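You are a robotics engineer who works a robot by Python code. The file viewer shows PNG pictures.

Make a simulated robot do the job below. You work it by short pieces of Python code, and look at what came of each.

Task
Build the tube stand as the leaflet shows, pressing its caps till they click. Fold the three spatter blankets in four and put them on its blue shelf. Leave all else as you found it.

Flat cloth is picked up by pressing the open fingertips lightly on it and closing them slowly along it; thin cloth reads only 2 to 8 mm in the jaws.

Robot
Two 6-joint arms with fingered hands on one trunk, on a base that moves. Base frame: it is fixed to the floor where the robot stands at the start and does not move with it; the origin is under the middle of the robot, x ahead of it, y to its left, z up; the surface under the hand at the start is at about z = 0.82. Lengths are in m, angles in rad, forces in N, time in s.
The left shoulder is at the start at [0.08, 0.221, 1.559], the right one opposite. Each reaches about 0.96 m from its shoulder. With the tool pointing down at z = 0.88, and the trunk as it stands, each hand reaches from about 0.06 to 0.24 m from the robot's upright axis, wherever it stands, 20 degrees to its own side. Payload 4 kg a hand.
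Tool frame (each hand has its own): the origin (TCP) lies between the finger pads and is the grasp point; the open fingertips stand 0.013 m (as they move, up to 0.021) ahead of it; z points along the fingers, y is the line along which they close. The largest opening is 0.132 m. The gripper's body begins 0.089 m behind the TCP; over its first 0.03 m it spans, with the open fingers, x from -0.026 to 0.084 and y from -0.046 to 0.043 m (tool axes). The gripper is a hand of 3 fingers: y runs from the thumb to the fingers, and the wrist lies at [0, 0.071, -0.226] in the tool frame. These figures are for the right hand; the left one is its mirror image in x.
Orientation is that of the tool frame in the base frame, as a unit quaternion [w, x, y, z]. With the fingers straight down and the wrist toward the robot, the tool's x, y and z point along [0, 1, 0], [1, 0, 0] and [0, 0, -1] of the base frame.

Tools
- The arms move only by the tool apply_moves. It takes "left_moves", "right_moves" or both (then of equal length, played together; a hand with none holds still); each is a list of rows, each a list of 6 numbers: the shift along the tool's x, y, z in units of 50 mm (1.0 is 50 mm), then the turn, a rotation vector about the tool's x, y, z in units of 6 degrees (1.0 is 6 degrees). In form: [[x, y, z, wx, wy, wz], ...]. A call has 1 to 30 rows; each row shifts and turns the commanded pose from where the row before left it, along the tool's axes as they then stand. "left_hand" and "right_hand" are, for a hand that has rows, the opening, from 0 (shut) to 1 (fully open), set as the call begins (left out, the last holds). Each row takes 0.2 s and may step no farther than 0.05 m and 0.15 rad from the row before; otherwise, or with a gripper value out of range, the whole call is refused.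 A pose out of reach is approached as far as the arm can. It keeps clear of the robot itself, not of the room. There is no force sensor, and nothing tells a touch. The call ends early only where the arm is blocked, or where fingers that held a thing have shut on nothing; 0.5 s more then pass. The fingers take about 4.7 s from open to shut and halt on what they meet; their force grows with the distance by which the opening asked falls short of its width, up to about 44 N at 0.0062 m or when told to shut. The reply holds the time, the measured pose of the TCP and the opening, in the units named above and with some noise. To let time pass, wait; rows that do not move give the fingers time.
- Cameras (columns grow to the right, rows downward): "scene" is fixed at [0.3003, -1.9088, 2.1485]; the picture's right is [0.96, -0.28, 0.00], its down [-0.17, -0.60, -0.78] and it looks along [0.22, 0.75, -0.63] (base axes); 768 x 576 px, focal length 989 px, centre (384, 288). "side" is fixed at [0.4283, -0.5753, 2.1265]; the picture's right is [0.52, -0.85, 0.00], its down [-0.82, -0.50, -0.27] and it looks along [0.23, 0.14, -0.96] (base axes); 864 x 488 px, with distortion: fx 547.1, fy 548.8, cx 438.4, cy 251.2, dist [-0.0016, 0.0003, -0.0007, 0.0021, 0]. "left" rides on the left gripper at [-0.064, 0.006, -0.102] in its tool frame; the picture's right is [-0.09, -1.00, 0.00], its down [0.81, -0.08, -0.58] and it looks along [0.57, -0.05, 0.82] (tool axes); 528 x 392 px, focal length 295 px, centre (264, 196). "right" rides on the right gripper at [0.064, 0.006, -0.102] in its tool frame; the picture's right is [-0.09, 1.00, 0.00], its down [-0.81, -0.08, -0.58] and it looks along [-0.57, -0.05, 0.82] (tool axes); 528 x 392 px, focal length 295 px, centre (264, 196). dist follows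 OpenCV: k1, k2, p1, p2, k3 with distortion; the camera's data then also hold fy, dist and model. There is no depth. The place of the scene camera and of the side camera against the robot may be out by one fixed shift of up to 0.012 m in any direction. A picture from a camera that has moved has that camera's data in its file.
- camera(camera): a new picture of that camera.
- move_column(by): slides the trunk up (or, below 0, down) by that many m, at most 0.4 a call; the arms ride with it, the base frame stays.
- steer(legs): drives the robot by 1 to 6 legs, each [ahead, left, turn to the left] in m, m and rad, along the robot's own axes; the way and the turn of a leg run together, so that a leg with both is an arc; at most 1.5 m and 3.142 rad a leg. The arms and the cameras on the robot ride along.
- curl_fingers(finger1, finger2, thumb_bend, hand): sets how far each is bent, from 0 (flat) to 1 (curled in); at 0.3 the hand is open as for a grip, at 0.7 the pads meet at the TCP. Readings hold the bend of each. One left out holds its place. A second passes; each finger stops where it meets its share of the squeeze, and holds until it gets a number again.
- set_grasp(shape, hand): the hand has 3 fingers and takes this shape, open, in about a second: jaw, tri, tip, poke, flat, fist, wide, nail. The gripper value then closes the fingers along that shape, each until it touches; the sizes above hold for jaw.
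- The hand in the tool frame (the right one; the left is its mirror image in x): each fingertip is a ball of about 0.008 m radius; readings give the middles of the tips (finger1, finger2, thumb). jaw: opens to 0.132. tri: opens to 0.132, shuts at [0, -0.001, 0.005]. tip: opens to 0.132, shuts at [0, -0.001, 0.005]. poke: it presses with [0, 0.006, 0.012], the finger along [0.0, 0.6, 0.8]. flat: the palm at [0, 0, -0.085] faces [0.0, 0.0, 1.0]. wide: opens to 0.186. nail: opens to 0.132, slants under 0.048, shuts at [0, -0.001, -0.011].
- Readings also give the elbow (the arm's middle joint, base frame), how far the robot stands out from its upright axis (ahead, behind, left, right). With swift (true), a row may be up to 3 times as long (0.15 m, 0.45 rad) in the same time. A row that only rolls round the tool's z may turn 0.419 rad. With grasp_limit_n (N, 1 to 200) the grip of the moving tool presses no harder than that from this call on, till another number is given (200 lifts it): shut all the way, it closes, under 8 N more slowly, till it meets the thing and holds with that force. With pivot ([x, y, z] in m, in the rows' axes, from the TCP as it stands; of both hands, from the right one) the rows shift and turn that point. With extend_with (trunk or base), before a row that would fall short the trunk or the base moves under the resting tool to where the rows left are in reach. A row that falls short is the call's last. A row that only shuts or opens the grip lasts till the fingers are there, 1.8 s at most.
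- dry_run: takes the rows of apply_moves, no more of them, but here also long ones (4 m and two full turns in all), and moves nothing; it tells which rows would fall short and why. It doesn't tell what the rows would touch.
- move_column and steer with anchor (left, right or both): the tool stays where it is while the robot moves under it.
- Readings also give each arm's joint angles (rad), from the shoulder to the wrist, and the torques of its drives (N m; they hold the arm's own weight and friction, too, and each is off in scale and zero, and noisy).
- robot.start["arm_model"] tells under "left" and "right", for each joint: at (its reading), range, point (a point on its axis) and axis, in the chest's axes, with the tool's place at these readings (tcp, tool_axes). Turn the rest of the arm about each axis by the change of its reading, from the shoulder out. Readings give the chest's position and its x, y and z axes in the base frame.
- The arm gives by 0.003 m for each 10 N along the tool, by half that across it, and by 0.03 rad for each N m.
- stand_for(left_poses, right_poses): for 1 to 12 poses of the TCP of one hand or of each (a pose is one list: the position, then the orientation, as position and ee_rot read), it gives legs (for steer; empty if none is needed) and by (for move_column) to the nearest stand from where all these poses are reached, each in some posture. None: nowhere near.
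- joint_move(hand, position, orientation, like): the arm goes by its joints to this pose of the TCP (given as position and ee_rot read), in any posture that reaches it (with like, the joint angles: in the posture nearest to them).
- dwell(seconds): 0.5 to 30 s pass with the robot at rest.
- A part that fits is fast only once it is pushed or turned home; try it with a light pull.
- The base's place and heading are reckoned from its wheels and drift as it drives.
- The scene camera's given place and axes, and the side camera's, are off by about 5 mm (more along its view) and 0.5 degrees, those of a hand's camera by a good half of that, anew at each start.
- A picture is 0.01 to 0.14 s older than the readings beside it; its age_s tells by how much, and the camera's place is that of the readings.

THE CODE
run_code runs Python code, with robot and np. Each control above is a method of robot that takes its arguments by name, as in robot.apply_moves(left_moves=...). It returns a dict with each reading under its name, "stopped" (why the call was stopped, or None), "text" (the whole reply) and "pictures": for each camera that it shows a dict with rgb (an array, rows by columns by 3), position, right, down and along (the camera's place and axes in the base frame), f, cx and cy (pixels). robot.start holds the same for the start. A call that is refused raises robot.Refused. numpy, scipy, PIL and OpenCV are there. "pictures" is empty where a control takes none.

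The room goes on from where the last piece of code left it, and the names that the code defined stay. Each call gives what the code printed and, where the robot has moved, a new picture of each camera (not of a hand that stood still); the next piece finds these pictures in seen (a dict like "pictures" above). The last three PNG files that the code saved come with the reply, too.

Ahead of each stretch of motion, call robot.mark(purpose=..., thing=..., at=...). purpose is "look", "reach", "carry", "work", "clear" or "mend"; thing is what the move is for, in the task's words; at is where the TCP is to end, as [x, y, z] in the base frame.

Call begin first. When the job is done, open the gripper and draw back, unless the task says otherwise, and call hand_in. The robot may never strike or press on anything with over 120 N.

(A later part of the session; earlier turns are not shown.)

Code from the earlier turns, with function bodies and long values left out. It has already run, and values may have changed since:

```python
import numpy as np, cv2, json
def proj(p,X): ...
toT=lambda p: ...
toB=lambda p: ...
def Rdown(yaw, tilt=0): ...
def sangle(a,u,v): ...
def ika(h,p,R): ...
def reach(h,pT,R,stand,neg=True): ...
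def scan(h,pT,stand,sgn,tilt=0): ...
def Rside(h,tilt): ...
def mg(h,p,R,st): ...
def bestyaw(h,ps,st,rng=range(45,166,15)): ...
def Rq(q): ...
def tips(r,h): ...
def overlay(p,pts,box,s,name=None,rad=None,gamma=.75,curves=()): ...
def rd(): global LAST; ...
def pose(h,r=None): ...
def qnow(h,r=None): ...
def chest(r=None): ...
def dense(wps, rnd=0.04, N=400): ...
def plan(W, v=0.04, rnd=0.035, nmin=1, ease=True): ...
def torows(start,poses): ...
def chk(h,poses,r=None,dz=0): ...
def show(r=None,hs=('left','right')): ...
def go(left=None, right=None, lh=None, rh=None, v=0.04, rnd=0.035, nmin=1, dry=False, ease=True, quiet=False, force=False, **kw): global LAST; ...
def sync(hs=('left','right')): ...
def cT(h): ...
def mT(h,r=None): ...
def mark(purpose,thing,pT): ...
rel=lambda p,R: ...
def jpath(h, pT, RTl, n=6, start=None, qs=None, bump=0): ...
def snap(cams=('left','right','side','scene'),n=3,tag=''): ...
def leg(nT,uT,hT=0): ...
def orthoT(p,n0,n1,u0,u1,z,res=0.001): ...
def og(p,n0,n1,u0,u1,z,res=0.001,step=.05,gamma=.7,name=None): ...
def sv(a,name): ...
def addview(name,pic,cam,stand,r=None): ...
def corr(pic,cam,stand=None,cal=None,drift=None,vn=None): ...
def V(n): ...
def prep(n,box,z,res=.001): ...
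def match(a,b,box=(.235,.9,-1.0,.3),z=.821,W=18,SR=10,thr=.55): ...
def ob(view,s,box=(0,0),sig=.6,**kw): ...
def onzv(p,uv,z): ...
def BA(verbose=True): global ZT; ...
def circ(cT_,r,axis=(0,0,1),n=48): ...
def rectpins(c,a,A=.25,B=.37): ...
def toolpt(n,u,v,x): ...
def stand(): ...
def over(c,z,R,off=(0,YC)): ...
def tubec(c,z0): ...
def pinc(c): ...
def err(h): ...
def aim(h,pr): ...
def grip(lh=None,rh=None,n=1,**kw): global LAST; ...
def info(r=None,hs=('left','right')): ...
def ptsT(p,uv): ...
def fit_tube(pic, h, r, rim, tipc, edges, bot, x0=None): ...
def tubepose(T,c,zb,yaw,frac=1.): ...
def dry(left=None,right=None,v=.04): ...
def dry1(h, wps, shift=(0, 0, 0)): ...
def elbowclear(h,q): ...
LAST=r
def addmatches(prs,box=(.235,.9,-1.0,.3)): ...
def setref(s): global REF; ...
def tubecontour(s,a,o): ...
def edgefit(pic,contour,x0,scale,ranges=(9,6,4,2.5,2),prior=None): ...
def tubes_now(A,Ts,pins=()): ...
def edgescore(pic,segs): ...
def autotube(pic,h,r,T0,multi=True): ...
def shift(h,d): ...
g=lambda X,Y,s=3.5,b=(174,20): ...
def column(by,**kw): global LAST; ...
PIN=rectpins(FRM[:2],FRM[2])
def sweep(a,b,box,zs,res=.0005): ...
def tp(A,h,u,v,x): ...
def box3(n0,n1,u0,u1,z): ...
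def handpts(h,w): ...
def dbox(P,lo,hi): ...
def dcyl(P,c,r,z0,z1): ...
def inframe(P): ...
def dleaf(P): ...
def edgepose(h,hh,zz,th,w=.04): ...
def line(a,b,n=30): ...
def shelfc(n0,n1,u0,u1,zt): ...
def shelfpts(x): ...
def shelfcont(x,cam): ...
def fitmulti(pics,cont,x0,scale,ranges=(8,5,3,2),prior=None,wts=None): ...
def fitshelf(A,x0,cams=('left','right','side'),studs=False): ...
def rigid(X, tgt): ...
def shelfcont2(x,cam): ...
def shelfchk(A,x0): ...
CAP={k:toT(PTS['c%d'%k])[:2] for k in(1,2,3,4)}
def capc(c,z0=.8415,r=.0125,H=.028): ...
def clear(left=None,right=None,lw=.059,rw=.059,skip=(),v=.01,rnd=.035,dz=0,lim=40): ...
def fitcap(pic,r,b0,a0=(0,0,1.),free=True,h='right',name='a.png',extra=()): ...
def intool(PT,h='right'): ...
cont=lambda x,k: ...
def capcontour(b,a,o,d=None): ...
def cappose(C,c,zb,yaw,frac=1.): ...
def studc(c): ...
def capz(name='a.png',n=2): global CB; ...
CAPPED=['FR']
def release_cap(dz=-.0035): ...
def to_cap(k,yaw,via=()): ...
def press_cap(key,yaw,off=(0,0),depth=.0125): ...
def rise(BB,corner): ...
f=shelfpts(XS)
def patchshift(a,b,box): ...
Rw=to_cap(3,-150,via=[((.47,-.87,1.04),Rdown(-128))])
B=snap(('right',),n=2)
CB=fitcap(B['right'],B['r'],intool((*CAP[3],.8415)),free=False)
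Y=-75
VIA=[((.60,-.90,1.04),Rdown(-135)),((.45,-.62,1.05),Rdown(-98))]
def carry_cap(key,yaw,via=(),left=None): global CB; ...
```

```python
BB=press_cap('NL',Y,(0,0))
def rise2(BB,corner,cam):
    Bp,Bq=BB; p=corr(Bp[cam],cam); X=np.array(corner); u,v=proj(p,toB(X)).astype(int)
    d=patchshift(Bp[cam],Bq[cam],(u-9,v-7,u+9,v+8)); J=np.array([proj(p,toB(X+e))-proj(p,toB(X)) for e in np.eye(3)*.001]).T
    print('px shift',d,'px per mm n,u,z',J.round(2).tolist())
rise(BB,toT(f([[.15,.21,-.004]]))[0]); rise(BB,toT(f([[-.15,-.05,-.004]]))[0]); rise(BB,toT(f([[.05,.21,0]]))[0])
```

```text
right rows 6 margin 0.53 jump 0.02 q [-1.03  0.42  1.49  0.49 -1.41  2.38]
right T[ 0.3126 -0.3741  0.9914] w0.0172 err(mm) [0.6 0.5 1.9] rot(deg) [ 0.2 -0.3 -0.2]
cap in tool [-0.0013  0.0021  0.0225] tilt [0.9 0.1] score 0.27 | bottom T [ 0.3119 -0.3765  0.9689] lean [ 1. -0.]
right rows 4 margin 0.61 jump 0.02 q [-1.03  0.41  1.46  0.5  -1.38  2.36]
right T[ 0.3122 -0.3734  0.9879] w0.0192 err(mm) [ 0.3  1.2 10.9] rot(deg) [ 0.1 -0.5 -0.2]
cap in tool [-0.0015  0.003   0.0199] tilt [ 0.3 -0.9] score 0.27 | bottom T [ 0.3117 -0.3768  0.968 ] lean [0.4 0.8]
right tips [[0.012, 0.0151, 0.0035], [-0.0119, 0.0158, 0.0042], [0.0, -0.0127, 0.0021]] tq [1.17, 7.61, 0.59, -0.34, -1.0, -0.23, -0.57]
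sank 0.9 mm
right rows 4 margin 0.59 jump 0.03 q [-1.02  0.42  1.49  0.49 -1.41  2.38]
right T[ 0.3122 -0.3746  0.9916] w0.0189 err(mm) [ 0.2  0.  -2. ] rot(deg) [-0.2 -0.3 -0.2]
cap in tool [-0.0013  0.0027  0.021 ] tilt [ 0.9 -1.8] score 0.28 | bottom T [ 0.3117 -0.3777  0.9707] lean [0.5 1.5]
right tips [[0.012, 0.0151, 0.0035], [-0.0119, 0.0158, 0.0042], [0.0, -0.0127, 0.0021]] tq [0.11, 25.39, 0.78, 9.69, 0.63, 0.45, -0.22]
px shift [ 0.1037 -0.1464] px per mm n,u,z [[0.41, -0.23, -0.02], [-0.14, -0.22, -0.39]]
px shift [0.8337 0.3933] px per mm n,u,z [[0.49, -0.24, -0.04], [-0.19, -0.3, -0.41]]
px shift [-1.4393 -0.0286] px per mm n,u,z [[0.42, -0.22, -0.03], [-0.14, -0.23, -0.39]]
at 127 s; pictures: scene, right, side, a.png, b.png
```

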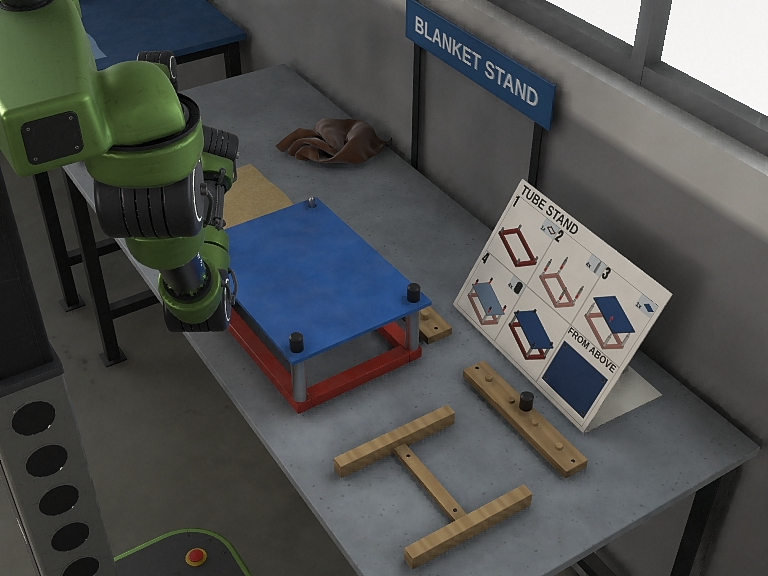

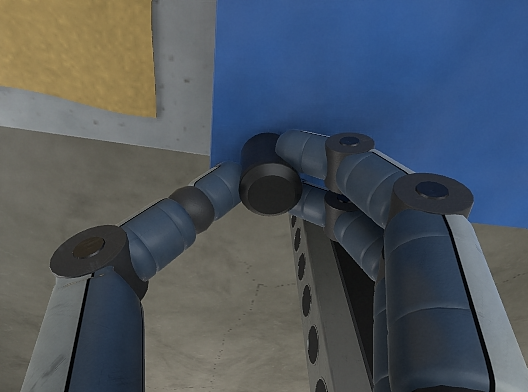

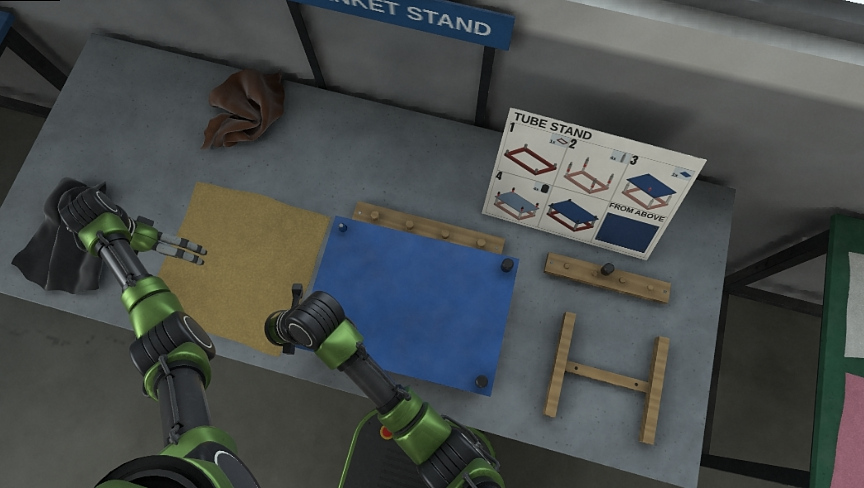

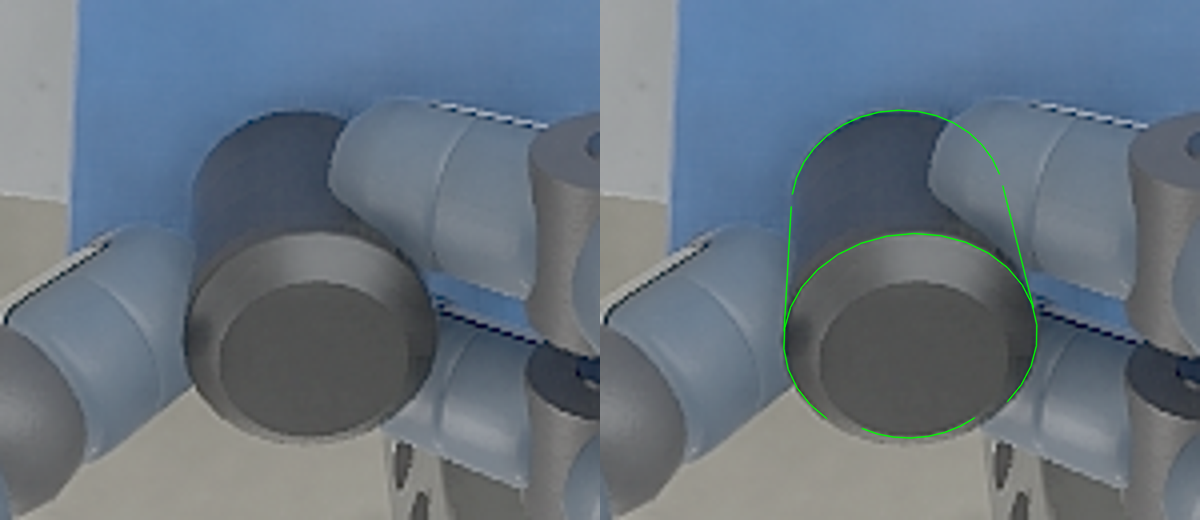

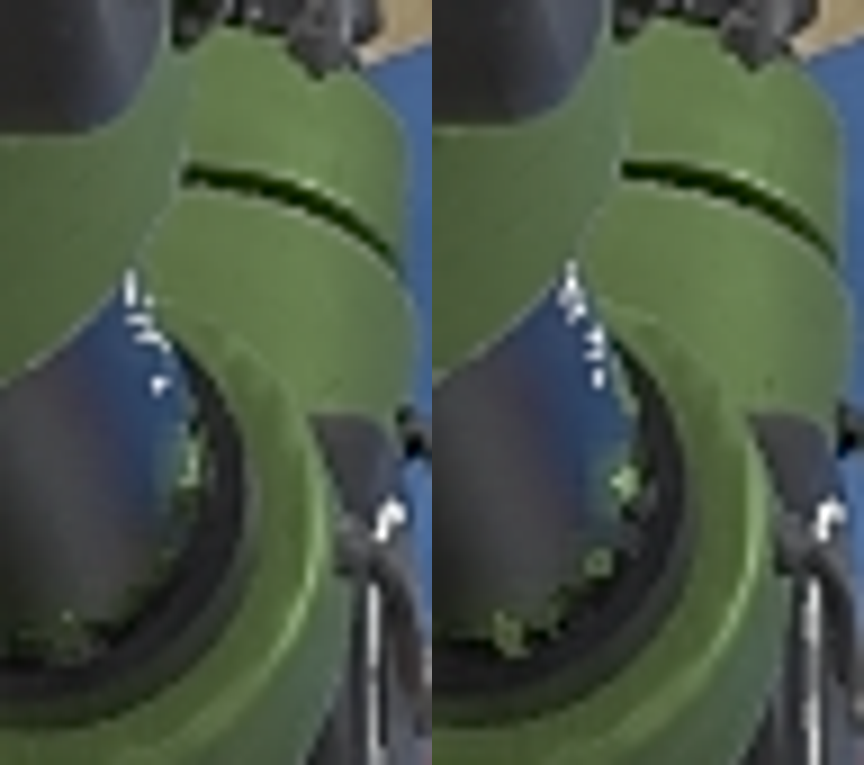

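```python
release_cap(); CAPPED.append('NL')
CAP[2]=np.array([.6603,-.9825])
Rw=to_cap(2,-135,via=[((.45,-.62,1.05),Rdown(-98)),((.58,-.85,1.04),Rdown(-125))])
mark('reach','caps',Rw[-1][0]); r=go(right=Rw,v=.045,rnd=.025)
B=snap(('right',),n=2); CB=fitcap(B['right'],B['r'],intool((*CAP[2],.8415)),free=False)
if abs(CB[0][0])<.003 and abs(CB[0][1]-.0025)<.003:
    r=grip(rh=.11); info(hs=['right']); Y=-105
    t=cappose(CB,PIN['FL'],.953,Y,0); clear(right=[(cT('right')[0]+[0,0,.05],cT('right')[1]),((.62,-.87,1.04),Rdown(-130)),(t[0]+[0,0,.07],t[1]),t],rw=.02)
    dry(right=[(cT('right')[0]+[0,0,.05],cT('right')[1]),((.62,-.87,1.04),Rdown(-130)),(t[0]+[0,0,.07],t[1]),t])
```

```text
right T[ 0.3125 -0.3746  0.9903] w0.0446 err(mm) [0.6 0.  0.2] rot(deg) [ 0.2 -0.3 -0.2]
right margin 0.3 jump 0.04 elbow 0.243 {'table': (28.2, 0.99, 9.0), 'tubes': (14.6, 0.0, 9.0), 'shelf': (13.8, 0.0, 18.0), 'racks': (8.2, 0.99, 9.0), 'capped': (10.1, 0.0, 9.0)}
right rows 21 margin 0.3 jump 0.17 q [ 0.25  0.58  0.85  0.66 -1.12  1.9 ]
right T[ 0.6631 -0.9814  0.8634] w0.0447 err(mm) [ 0.4 -0.3  0.7] rot(deg) [-0.1  0.1 -0.3]
cap in tool [-0.0011  0.0029  0.022 ] tilt [0. 0.] score 0.29 | bottom T [ 0.6603 -0.9827  0.8414] lean [-0.  -0.1]
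right T[ 0.6636 -0.9812  0.8645] w0.0166 err(mm) [ 0.9 -0.1  1.8] rot(deg) [-0.2 -0.  -0.3]
right tips [[0.0122, -0.0039, -0.0034], [-0.0124, 0.0231, 0.0071], [0.0003, -0.0084, -0.0009]] tq [-0.08, 21.82, 0.52, 6.32, 0.37, -0.16, -0.15]
right margin 0.43 jump 0.05 elbow 0.345 {'table': (32.7, 0.0, 9.0), 'tubes': (2.6, 0.95, 9.0), 'shelf': (-5.8, 0.99, 9.0), 'racks': (12.7, 0.0, 9.0), 'capped': (29.9, 0.44, 9.0)}
{'right': (21, np.float64(0.43), np.float64(0.17))} every row is in reach
at 135 s; pictures: scene, right, side, a.png
```

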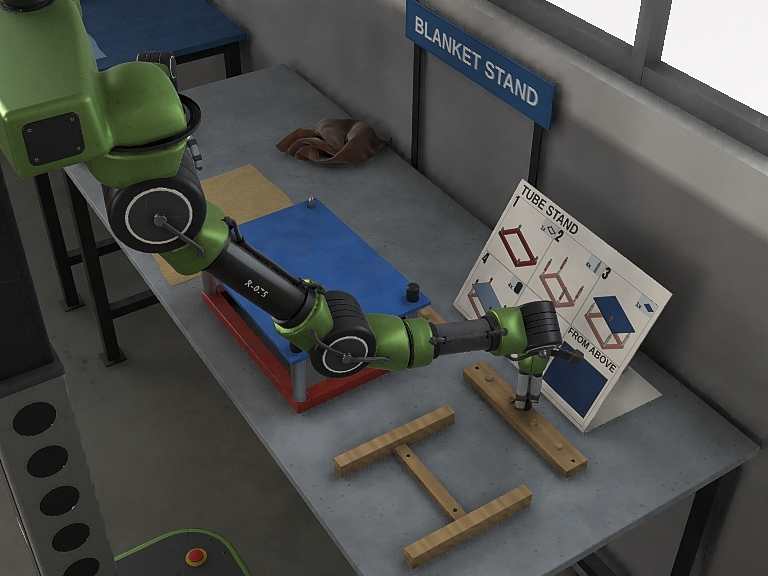

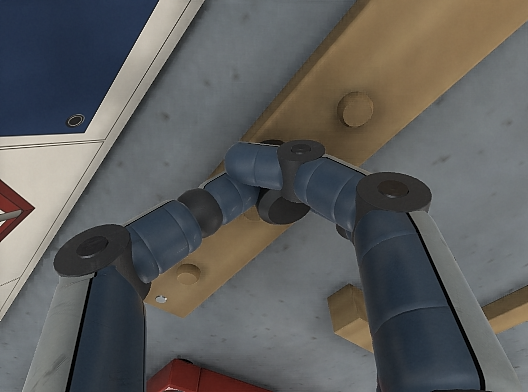

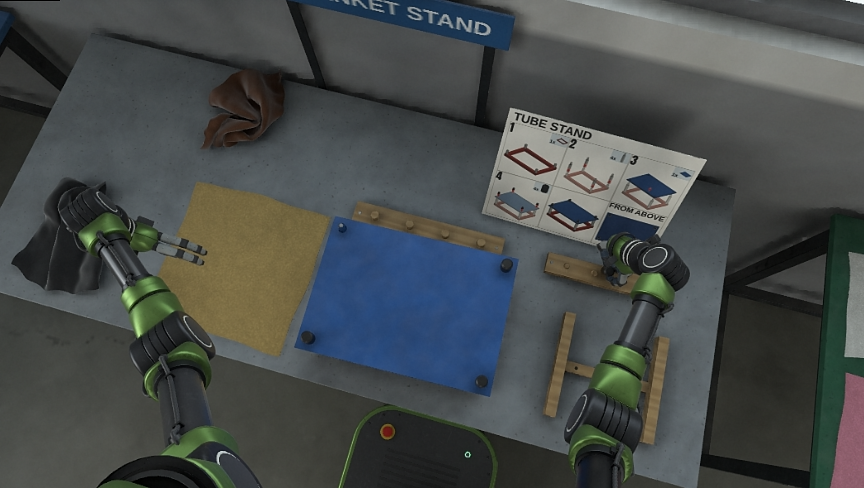

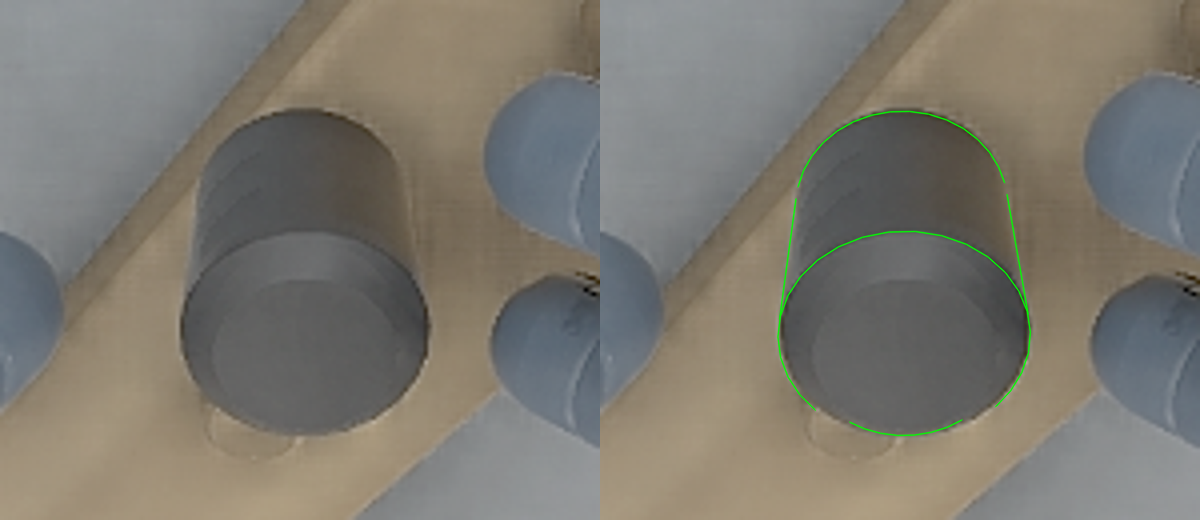

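```python
B=snap(('right','scene','side'),n=4)
a=overlay(corr(B['right'],'right'),[],(190,110,370,290),4,gamma=.5); b=overlay(corr(B['scene'],'scene'),[],(495,365,555,425),12,gamma=.6)
sv(np.hstack([a,b]),'b.png'); print(LAST['right_bend'])
```

```text
[0.77, 0.61, 0.66]
at 135 s; pictures: b.png
```

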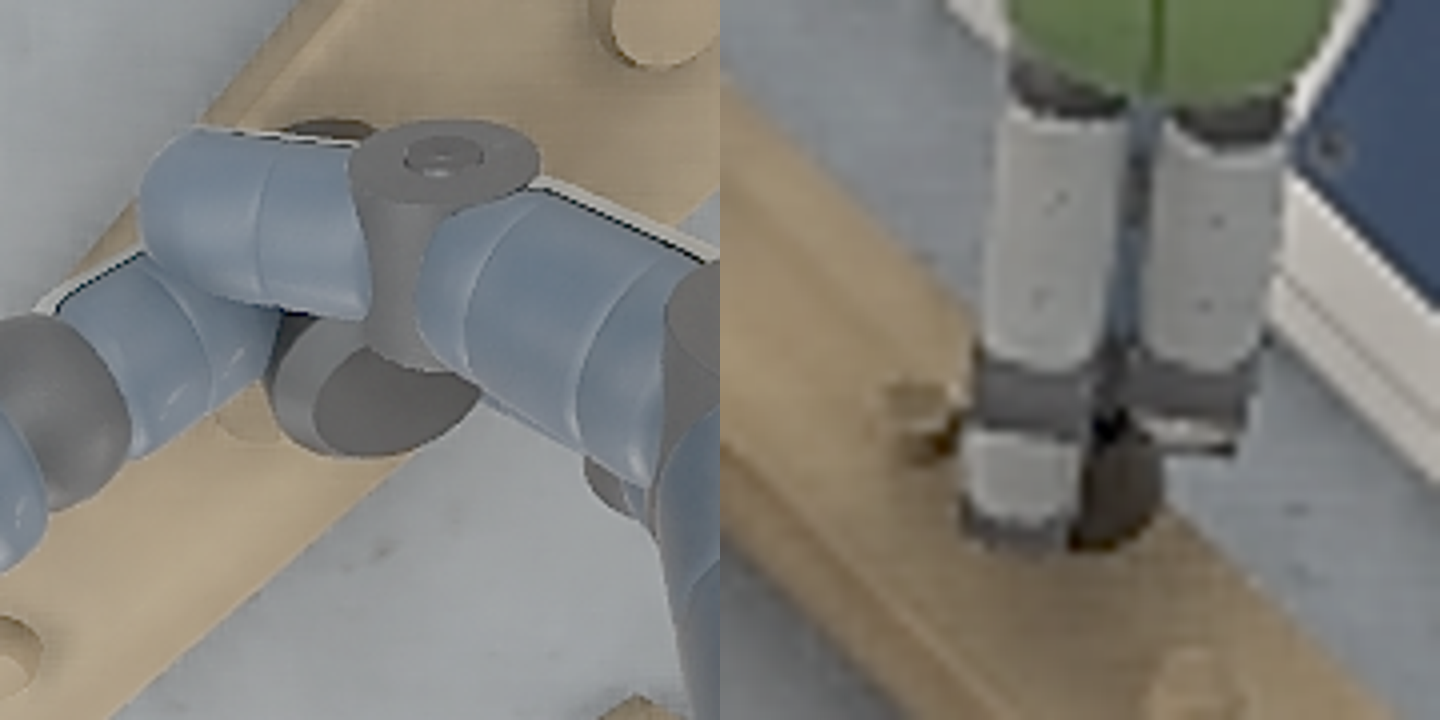

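```python
mark('mend','caps',cT('right')[0])
r=grip(rh=.34,n=3); info(hs=['right'])
B=snap(('right',),n=2); CB=fitcap(B['right'],B['r'],np.array([-.003,.004,.022]),free=False)
```

```text
right T[ 0.6632 -0.9811  0.8633] w0.0452 err(mm) [0.5 0.  0.6] rot(deg) [-0.1  0.1 -0.3]
right tips [[0.0121, 0.0299, 0.0055], [-0.0113, 0.0314, 0.0047], [0.0009, -0.0318, 0.0037]] tq [0.35, 24.02, 0.74, 7.44, 0.5, 0.0, -0.2]
cap in tool [-0.0001  0.0018  0.0219] tilt [ 0. -0.] score 0.29 | bottom T [ 0.6618 -0.9822  0.8414] lean [-0.  -0.1]
at 136 s; pictures: scene, right, side, a.png
```

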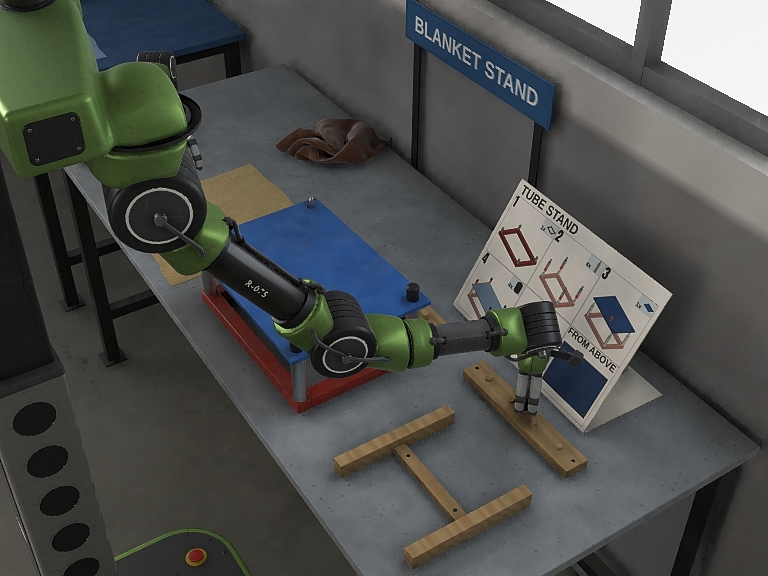

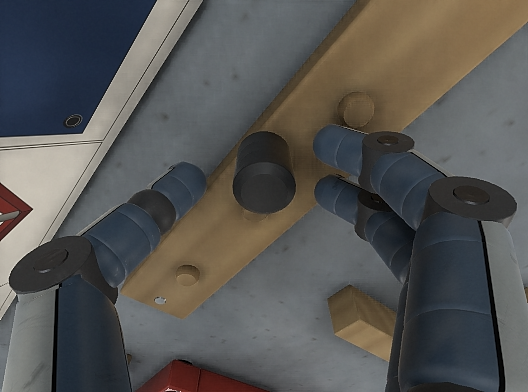

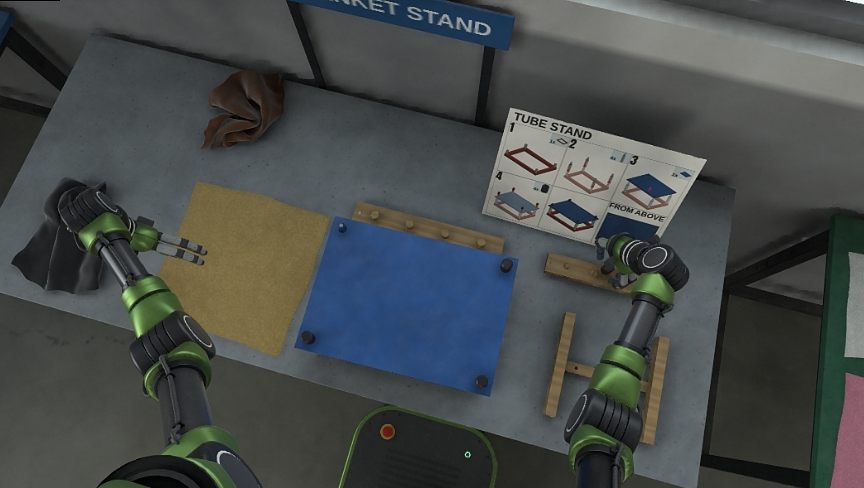

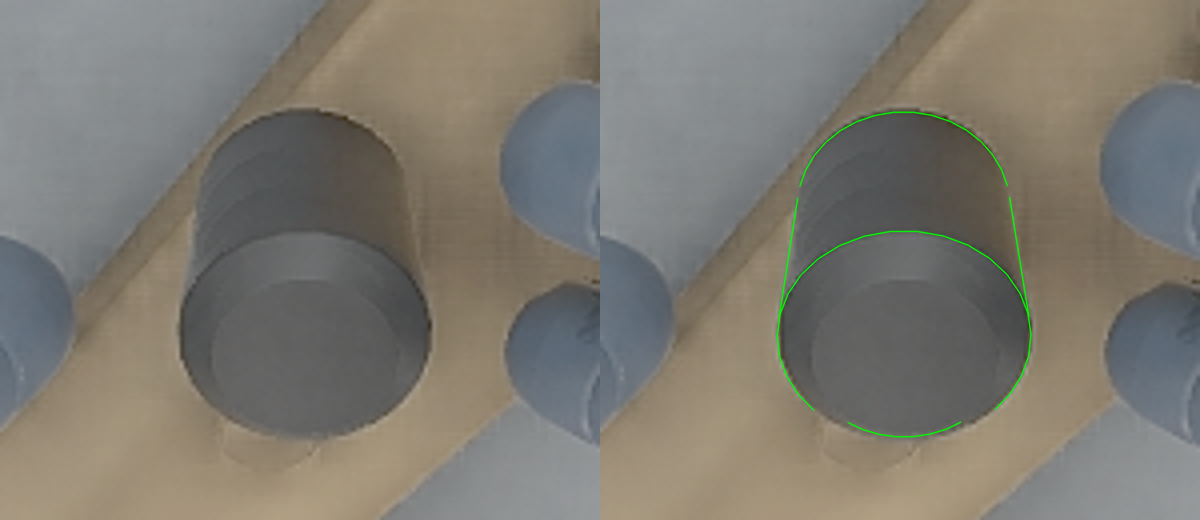

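```python
mark('reach','caps',cT('right')[0])
r=grip(rh=.12,n=2,grasp_limit_n=7); info(hs=['right'])
B=snap(('right',),n=2); CB=fitcap(B['right'],B['r'],*CB)
```

```text
right T[ 0.6632 -0.9811  0.8632] w0.0198 err(mm) [0.5 0.  0.5] rot(deg) [-0.1  0.1 -0.3]
right tips [[0.0116, 0.0158, 0.0048], [-0.0115, 0.0166, 0.0056], [0.0004, -0.017, 0.003]] tq [0.36, 23.93, 0.8, 7.41, 0.52, 0.0, -0.18]
cap in tool [0.0002 0.0014 0.0219] tilt [ 2.2 -2. ] score 0.27 | bottom T [ 0.6624 -0.9822  0.8413] lean [ 2.9 -0.3]
at 138 s; pictures: scene, right, side, a.png
```

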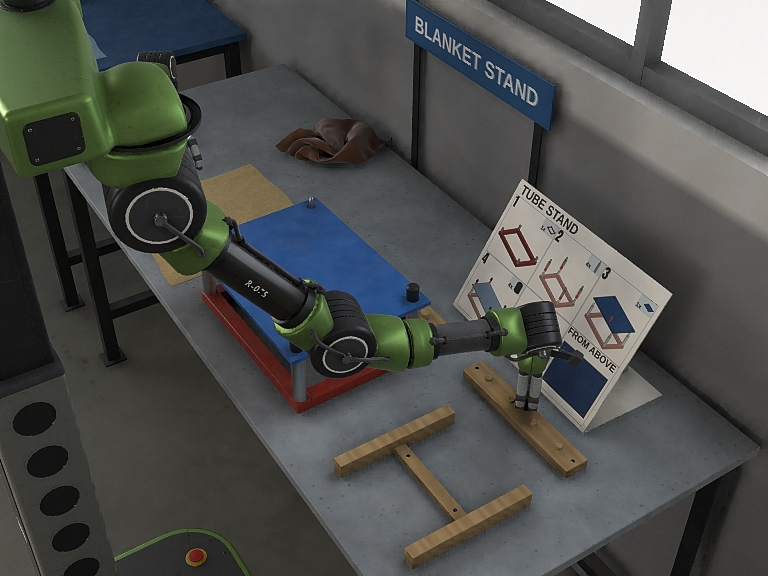

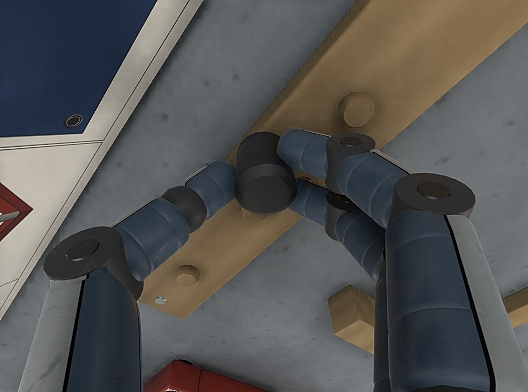

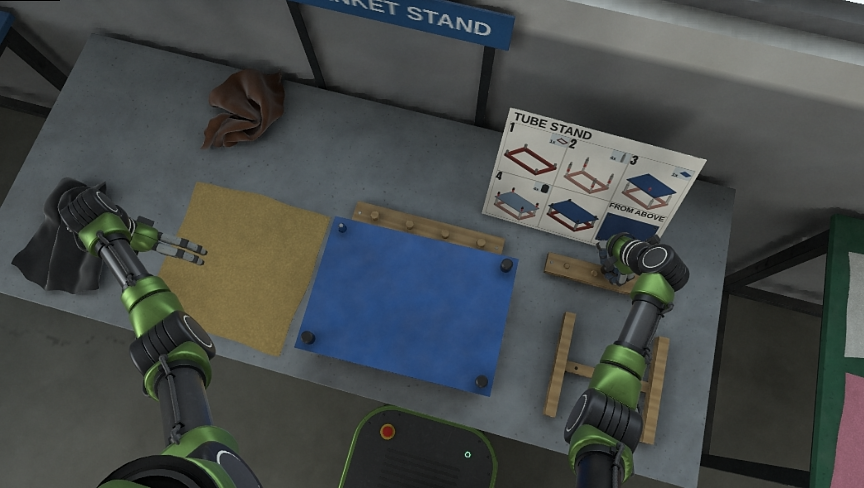

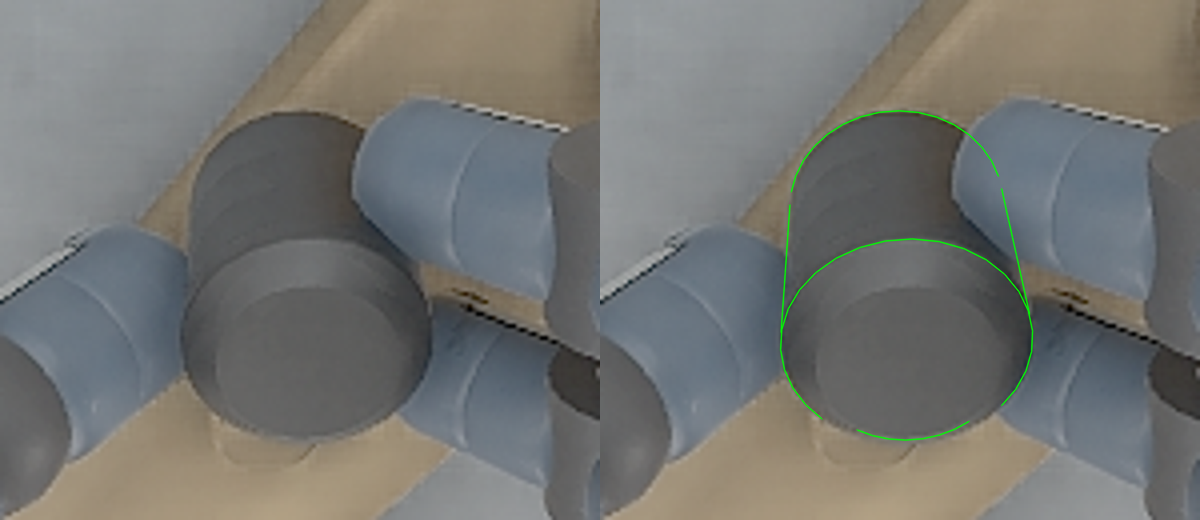

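```python
Y=-105
carry_cap('FL',Y,via=[((.62,-.87,1.045),Rdown(-130)),((.58,-.62,1.05),Rdown(-117))])
```

```text
cap in tool [0.0002 0.0014 0.022 ] tilt [ 2.3 -2. ] score 0.27 | bottom T [ 0.6624 -0.9822  0.8412] lean [ 2.9 -0.3]
right margin 0.42 jump 0.06 elbow 0.340 {'table': (32.7, 0.0, 9.0), 'tubes': (16.5, 0.99, 18.0), 'shelf': (38.8, 0.99, 18.0), 'racks': (12.7, 0.0, 9.0), 'capped': (36.1, 0.47, 9.0)}
right rows 20 margin 0.42 jump 0.19 q [-0.75  0.94  0.65  0.42 -1.04  2.48]
right T[ 0.5635 -0.3688  1.0199] w0.0192 err(mm) [0.9 0.3 0.4] rot(deg) [ 0.1 -0.2 -0.2]
cap in tool [-0.0008  0.0012  0.0222] tilt [ 1.2 -1.7] score 0.28 | bottom T [ 0.562  -0.37    0.9977] lean [0.2 0.6]
FL [ 0.5614 -0.3707]
right tips [[0.0116, 0.0158, 0.0048], [-0.0115, 0.0166, 0.0056], [0.0004, -0.017, 0.003]] tq [0.69, 30.65, 0.65, 8.12, 0.39, 0.19, -0.26]
at 143 s; pictures: scene, right, side, a.png
```

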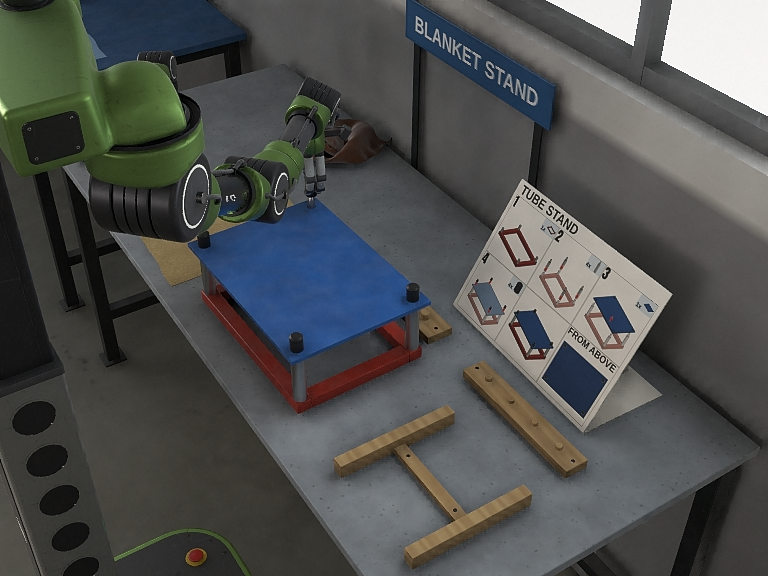

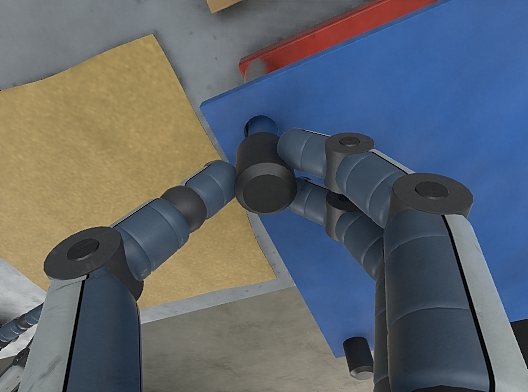

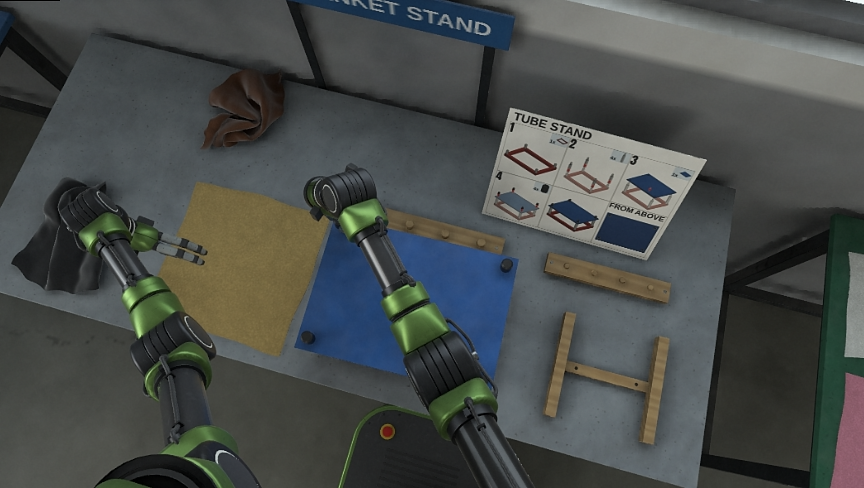

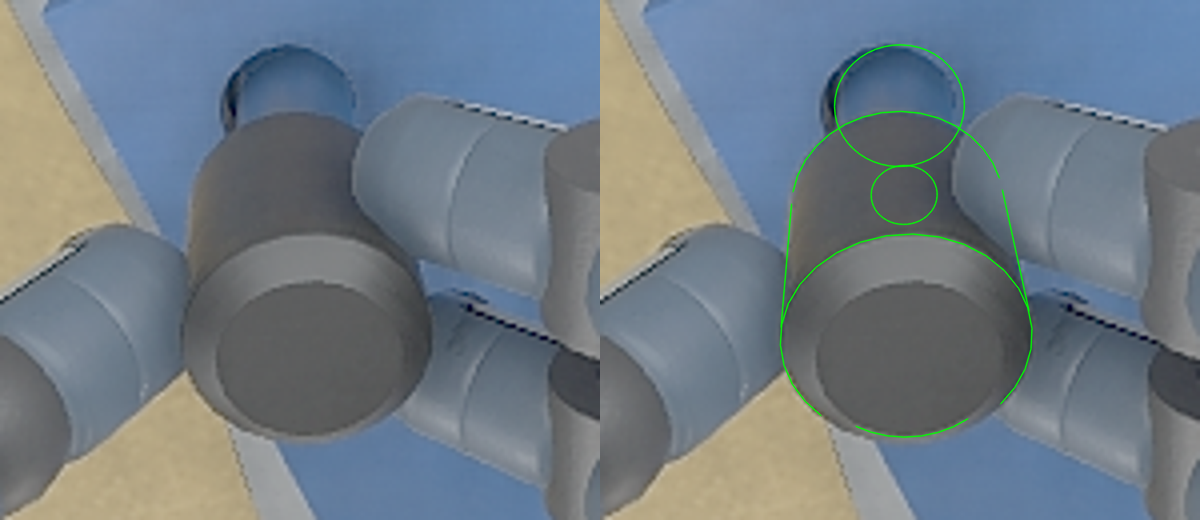

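```python
c=PIN['FL']+[.0003,.0004]; C2=(CB[0],np.array([CB[1][0]*.5,CB[1][1],1.]))
mark('work','caps',(*c,.988)); e0=err('right')
go(right=[aim('right',cappose(C2,c,z,Y)) for z in(.994,.9685)],v=.008); z1=capz()
if z1<.9725:
    grip(rh=0,grasp_limit_n=200); info(hs=['right'])
    go(right=[shift('right',[0,0,-.0155])],nmin=5,ease=False); z2=capz(); info(hs=['right']); print('sank %.1f'%(1000*(z1-z2)))
    Bp=snap(('right','scene'),n=3); zt=mT('right')[0][2]
    p,R=cT('right'); go(right=[((p[0],p[1],zt+.0058-e0[2]),R)],nmin=4,ease=False); capz(); info(hs=['right'])
    Bq=snap(('right','scene'),n=3); rise((Bp,Bq),toT(f([[.15,.12,0]]))[0]); rise((Bp,Bq),toT(f([[.08,.21,0]]))[0])
```

```text
right rows 5 margin 0.49 jump 0.06 q [-0.75  0.96  0.53  0.43 -0.95  2.44]
right T[ 0.5636 -0.3681  0.9919] w0.0181 err(mm) [1.4 1.  1.7] rot(deg) [ 0.3 -0.1 -0.3]
cap in tool [-0.0008  0.0014  0.0228] tilt [1.5 0.6] score 0.26 | bottom T [ 0.5621 -0.3696  0.9692] lean [ 0.3 -2.1]
right T[ 0.563  -0.3686  0.9907] w0.0191 err(mm) [0.7 0.5 0.5] rot(deg) [ 0.2 -0.  -0.2]
right tips [[0.0115, 0.0148, 0.0042], [-0.0119, 0.0159, 0.004], [-0.0005, -0.0142, 0.0009]] tq [-0.05, 30.22, 0.65, 7.76, 0.28, 0.12, -0.15]
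right rows 5 margin 0.39 jump 0.08 q [-0.75  0.99  0.42  0.45 -0.88  2.39]
right T[ 0.564  -0.3668  0.9879] w0.0205 err(mm) [ 1.7  2.2 13.2] rot(deg) [ 0.3 -0.3 -0.2]
cap in tool [-0.0011  0.0026  0.0192] tilt [ 0.6 -3.6] score 0.26 | bottom T [ 0.562  -0.3694  0.9687] lean [0.8 2.2]
right tips [[0.0115, 0.0148, 0.0042], [-0.0125, 0.0159, 0.0038], [-0.0008, -0.0131, 0.0006]] tq [0.38, 14.57, 0.69, 0.66, -0.33, 0.31, -0.58]
sank 0.4
right rows 4 margin 0.32 jump 0.15 q [-0.75  0.99  0.48  0.43 -0.93  2.42]
right T[ 0.5631 -0.3685  0.9943] w0.0203 err(mm) [0.9 0.6 1. ] rot(deg) [ 0.2 -0.  -0.2]
cap in tool [-0.0007  0.0017  0.02  ] tilt [ 0.6 -6.6] score 0.26 | bottom T [ 0.5617 -0.3704  0.9744] lean [1.4 4.9]
right tips [[0.0115, 0.0148, 0.0042], [-0.0119, 0.016, 0.0052], [-0.0008, -0.0131, 0.0006]] tq [0.63, 30.38, 0.37, 7.54, 0.41, 0.2, -0.23]
px shift [-0.0228 -0.0269] px per mm n,u,z [[0.41, -0.24, -0.01], [-0.15, -0.23, -0.4]]
px shift [ 0.5596 -0.2281] px per mm n,u,z [[0.42, -0.23, -0.03], [-0.14, -0.22, -0.39]]
at 149 s; pictures: scene, right, side, a.png
```

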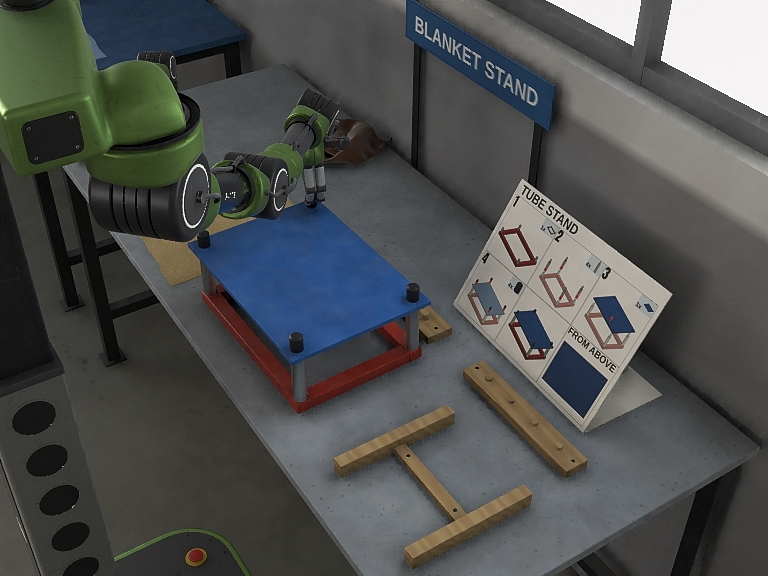

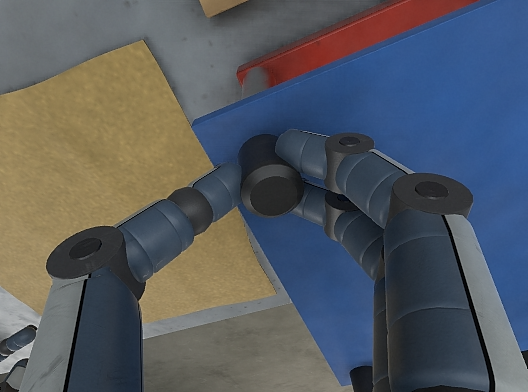

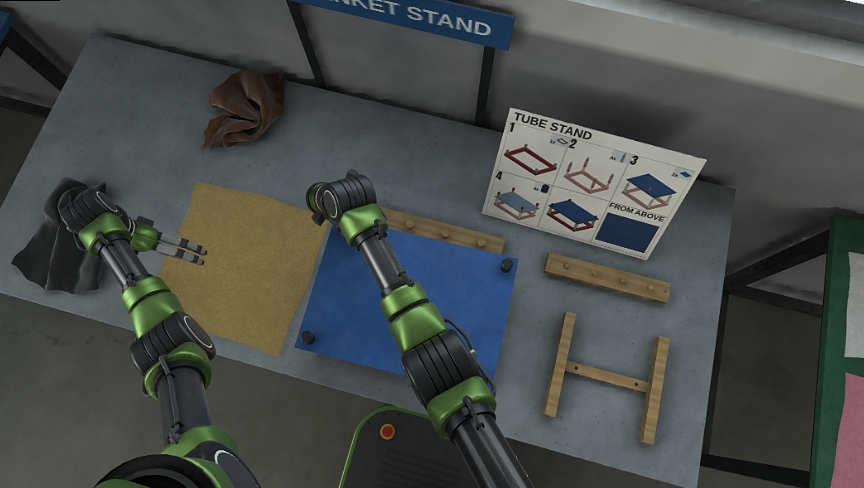

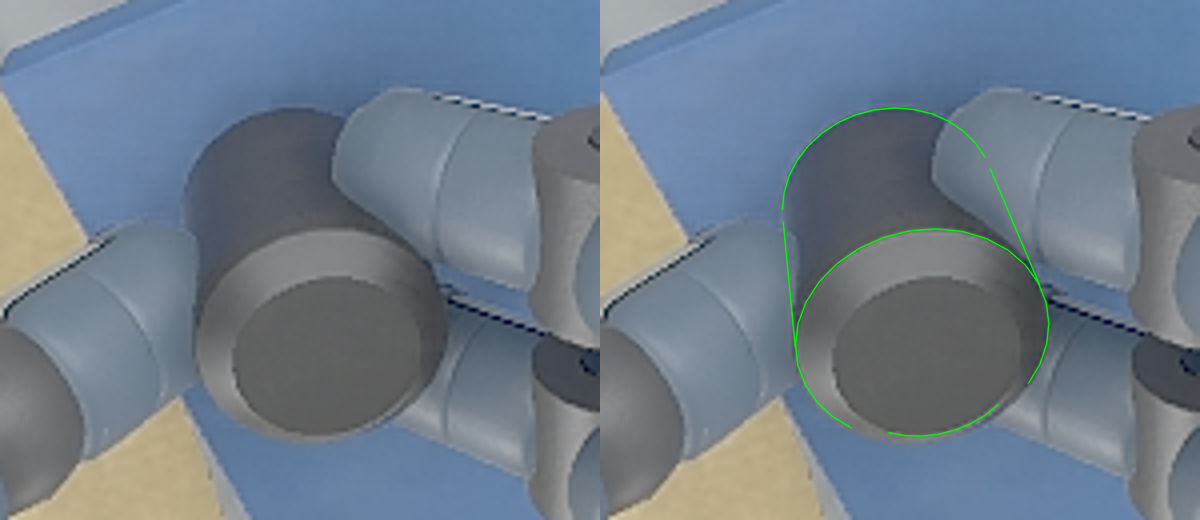

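```python
mark('mend','caps',(*c,1.018))
c=PIN['FL']+[.0004,.0006]
go(right=[aim('right',cappose(CB,c,.985,Y,.7)),aim('right',cappose(CB,c,.998,Y,1))],v=.008)
B=snap(('right',),n=2); CB=fitcap(B['right'],B['r'],*CB,extra=studc(c)); info(hs=['right'])
```

```text
right rows 5 margin 0.32 jump 0.08 q [-0.77  1.09  0.36  0.36 -0.97  2.47]
right T[ 0.5632 -0.367   1.0177] w0.0202 err(mm) [0.4 0.1 1.1] rot(deg) [-0.   0.  -0.2]
cap in tool [-0.0011  0.0019  0.0201] tilt [ 0.5 -6.6] score 0.27 | bottom T [ 0.5609 -0.3707  0.998 ] lean [-0.2 -0. ]
right tips [[0.0115, 0.0148, 0.0042], [-0.0119, 0.016, 0.0052], [-0.0008, -0.0131, 0.0006]] tq [0.27, 31.47, 0.56, 8.13, 0.16, 0.07, -0.16]
at 151 s; pictures: scene, right, side, a.png
```

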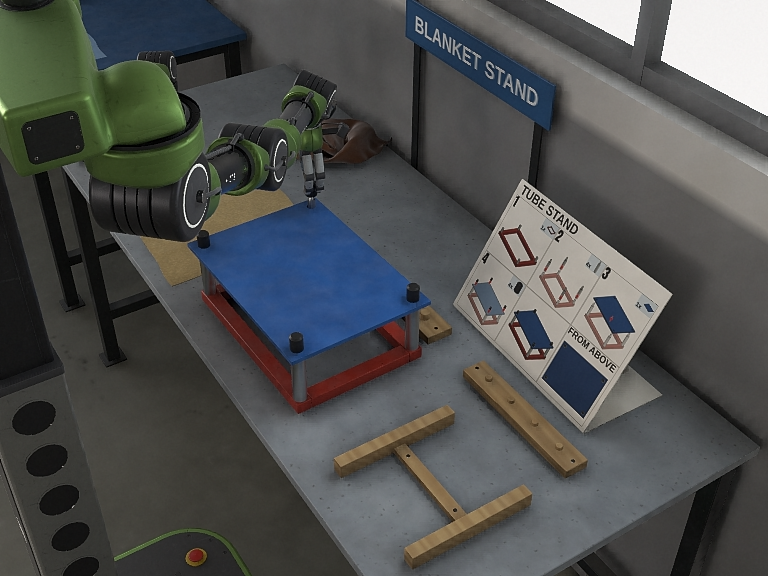

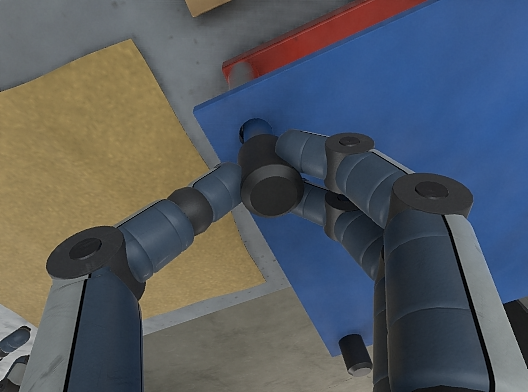

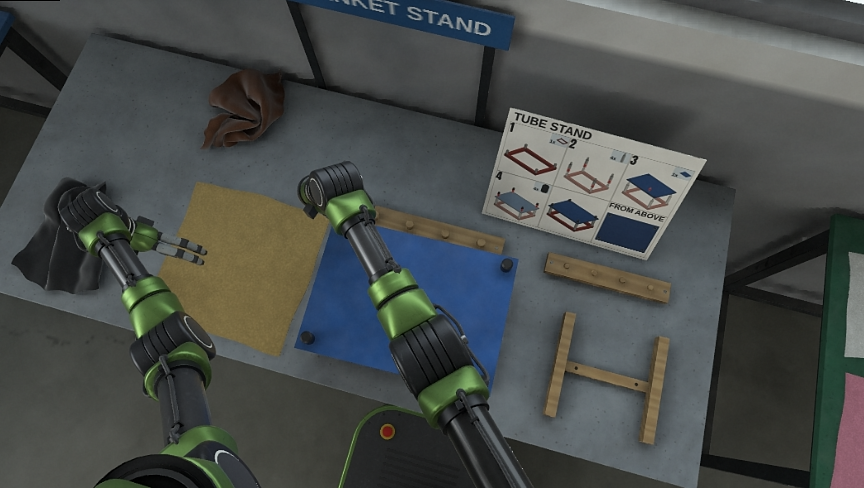

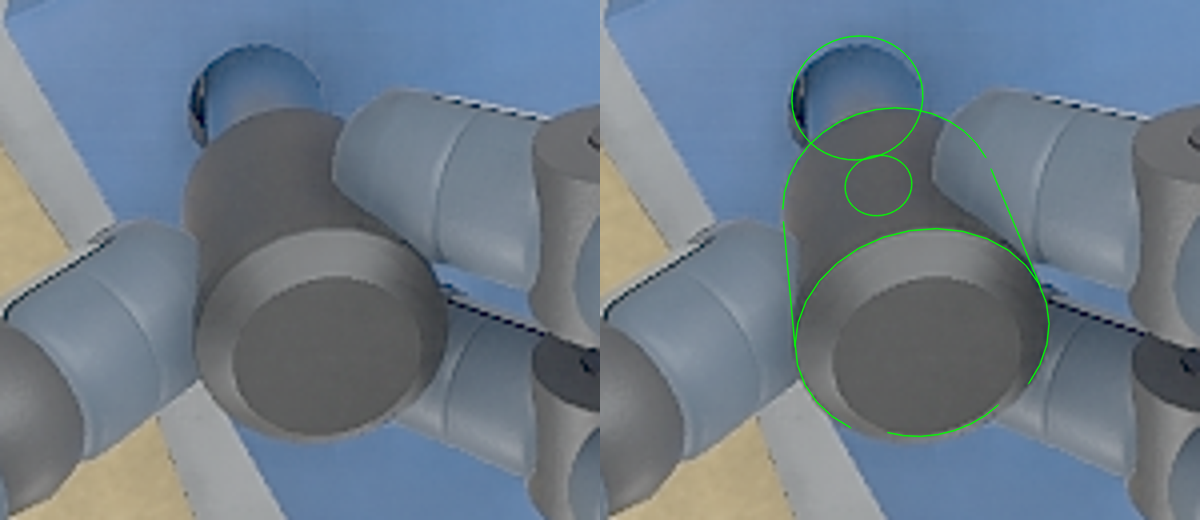

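```python
column(-.045,anchor='both'); sync()
B=snap(('right',),n=2); CB=fitcap(B['right'],B['r'],*CB,extra=studc(c)); print(qnow('right'))
c=PIN['FL']+[-.0003,.0007]
mark('work','caps',(*c,.988))
go(right=[aim('right',cappose(CB,c,z,Y)) for z in(.993,.9665)],v=.008); z1=capz()
if z1<.9725:
  for dz_ in(.010,.003,.003):
    r=go(right=[shift('right',[0,0,-dz_])],nmin=3 if dz_>.005 else 1,ease=False,quiet=True)
    print('tcp z %.4f err %s tq %s'%(mT('right')[0][2],np.round(1000*err('right'),1),r['right_joint torques'])); z2=capz()
    if z1-z2>.0009: break
```

```text
left T[ 0.4184 -0.0591  0.9392] w0.0498 err(mm) [-1.6  0.9 -0.8] rot(deg) [ 0.1  0.1 -0.2]
right T[ 0.5628 -0.3679  1.0188] w0.0202 err(mm) [-0.1 -0.8  2.2] rot(deg) [ 0.1  0.  -0.2]
chest 1.4226
cap in tool [-0.001   0.0019  0.0201] tilt [ 0.5 -6.6] score 0.26 | bottom T [ 0.5605 -0.3717  0.9991] lean [-0.2  0.1]
[-0.773  1.007  0.672  0.318 -1.18   2.566]
right rows 6 margin 0.42 jump 0.07 q [-0.77  1.07  0.45  0.35 -1.03  2.5 ]
right T[ 0.5637 -0.3659  0.9889] w0.0202 err(mm) [0.4 0.4 2.7] rot(deg) [ 0.  -0.3  0.2]
cap in tool [-0.0011  0.002   0.0203] tilt [ 0.8 -6.8] score 0.26 | bottom T [ 0.5614 -0.3697  0.9689] lean [0.7 0.2]
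tcp z 0.9877 err [ 1.   1.  11.5] tq [0.67, 13.78, 0.71, 1.32, -0.08, 0.43, -0.46]
cap in tool [-0.0013  0.0025  0.0193] tilt [ 0.7 -6.1] score 0.26 | bottom T [ 0.5619 -0.3694  0.9688] lean [ 0.7 -0.4]
Traceback (most recent call last):
  File "code77", line 9, in <module>
    r=go(right=[shift('right',[0,0,-dz_])],nmin=3 if dz_>.005 else 1,ease=False,quiet=True)
  File "code9", line 70, in go
    if not dry and not force and (m<-0.03 or j>.7): raise RuntimeError('path not reachable %s %s %s'%(h,m,j))
                                                    ^^^^^^^^^^^^^^^^^^^^^^^^^^^^^^^^^^^^^^^^^^^^^^^^^^^^^^^^^
RuntimeError: path not reachable right -9 9
at 155 s; pictures: scene, right, side, a.png
```

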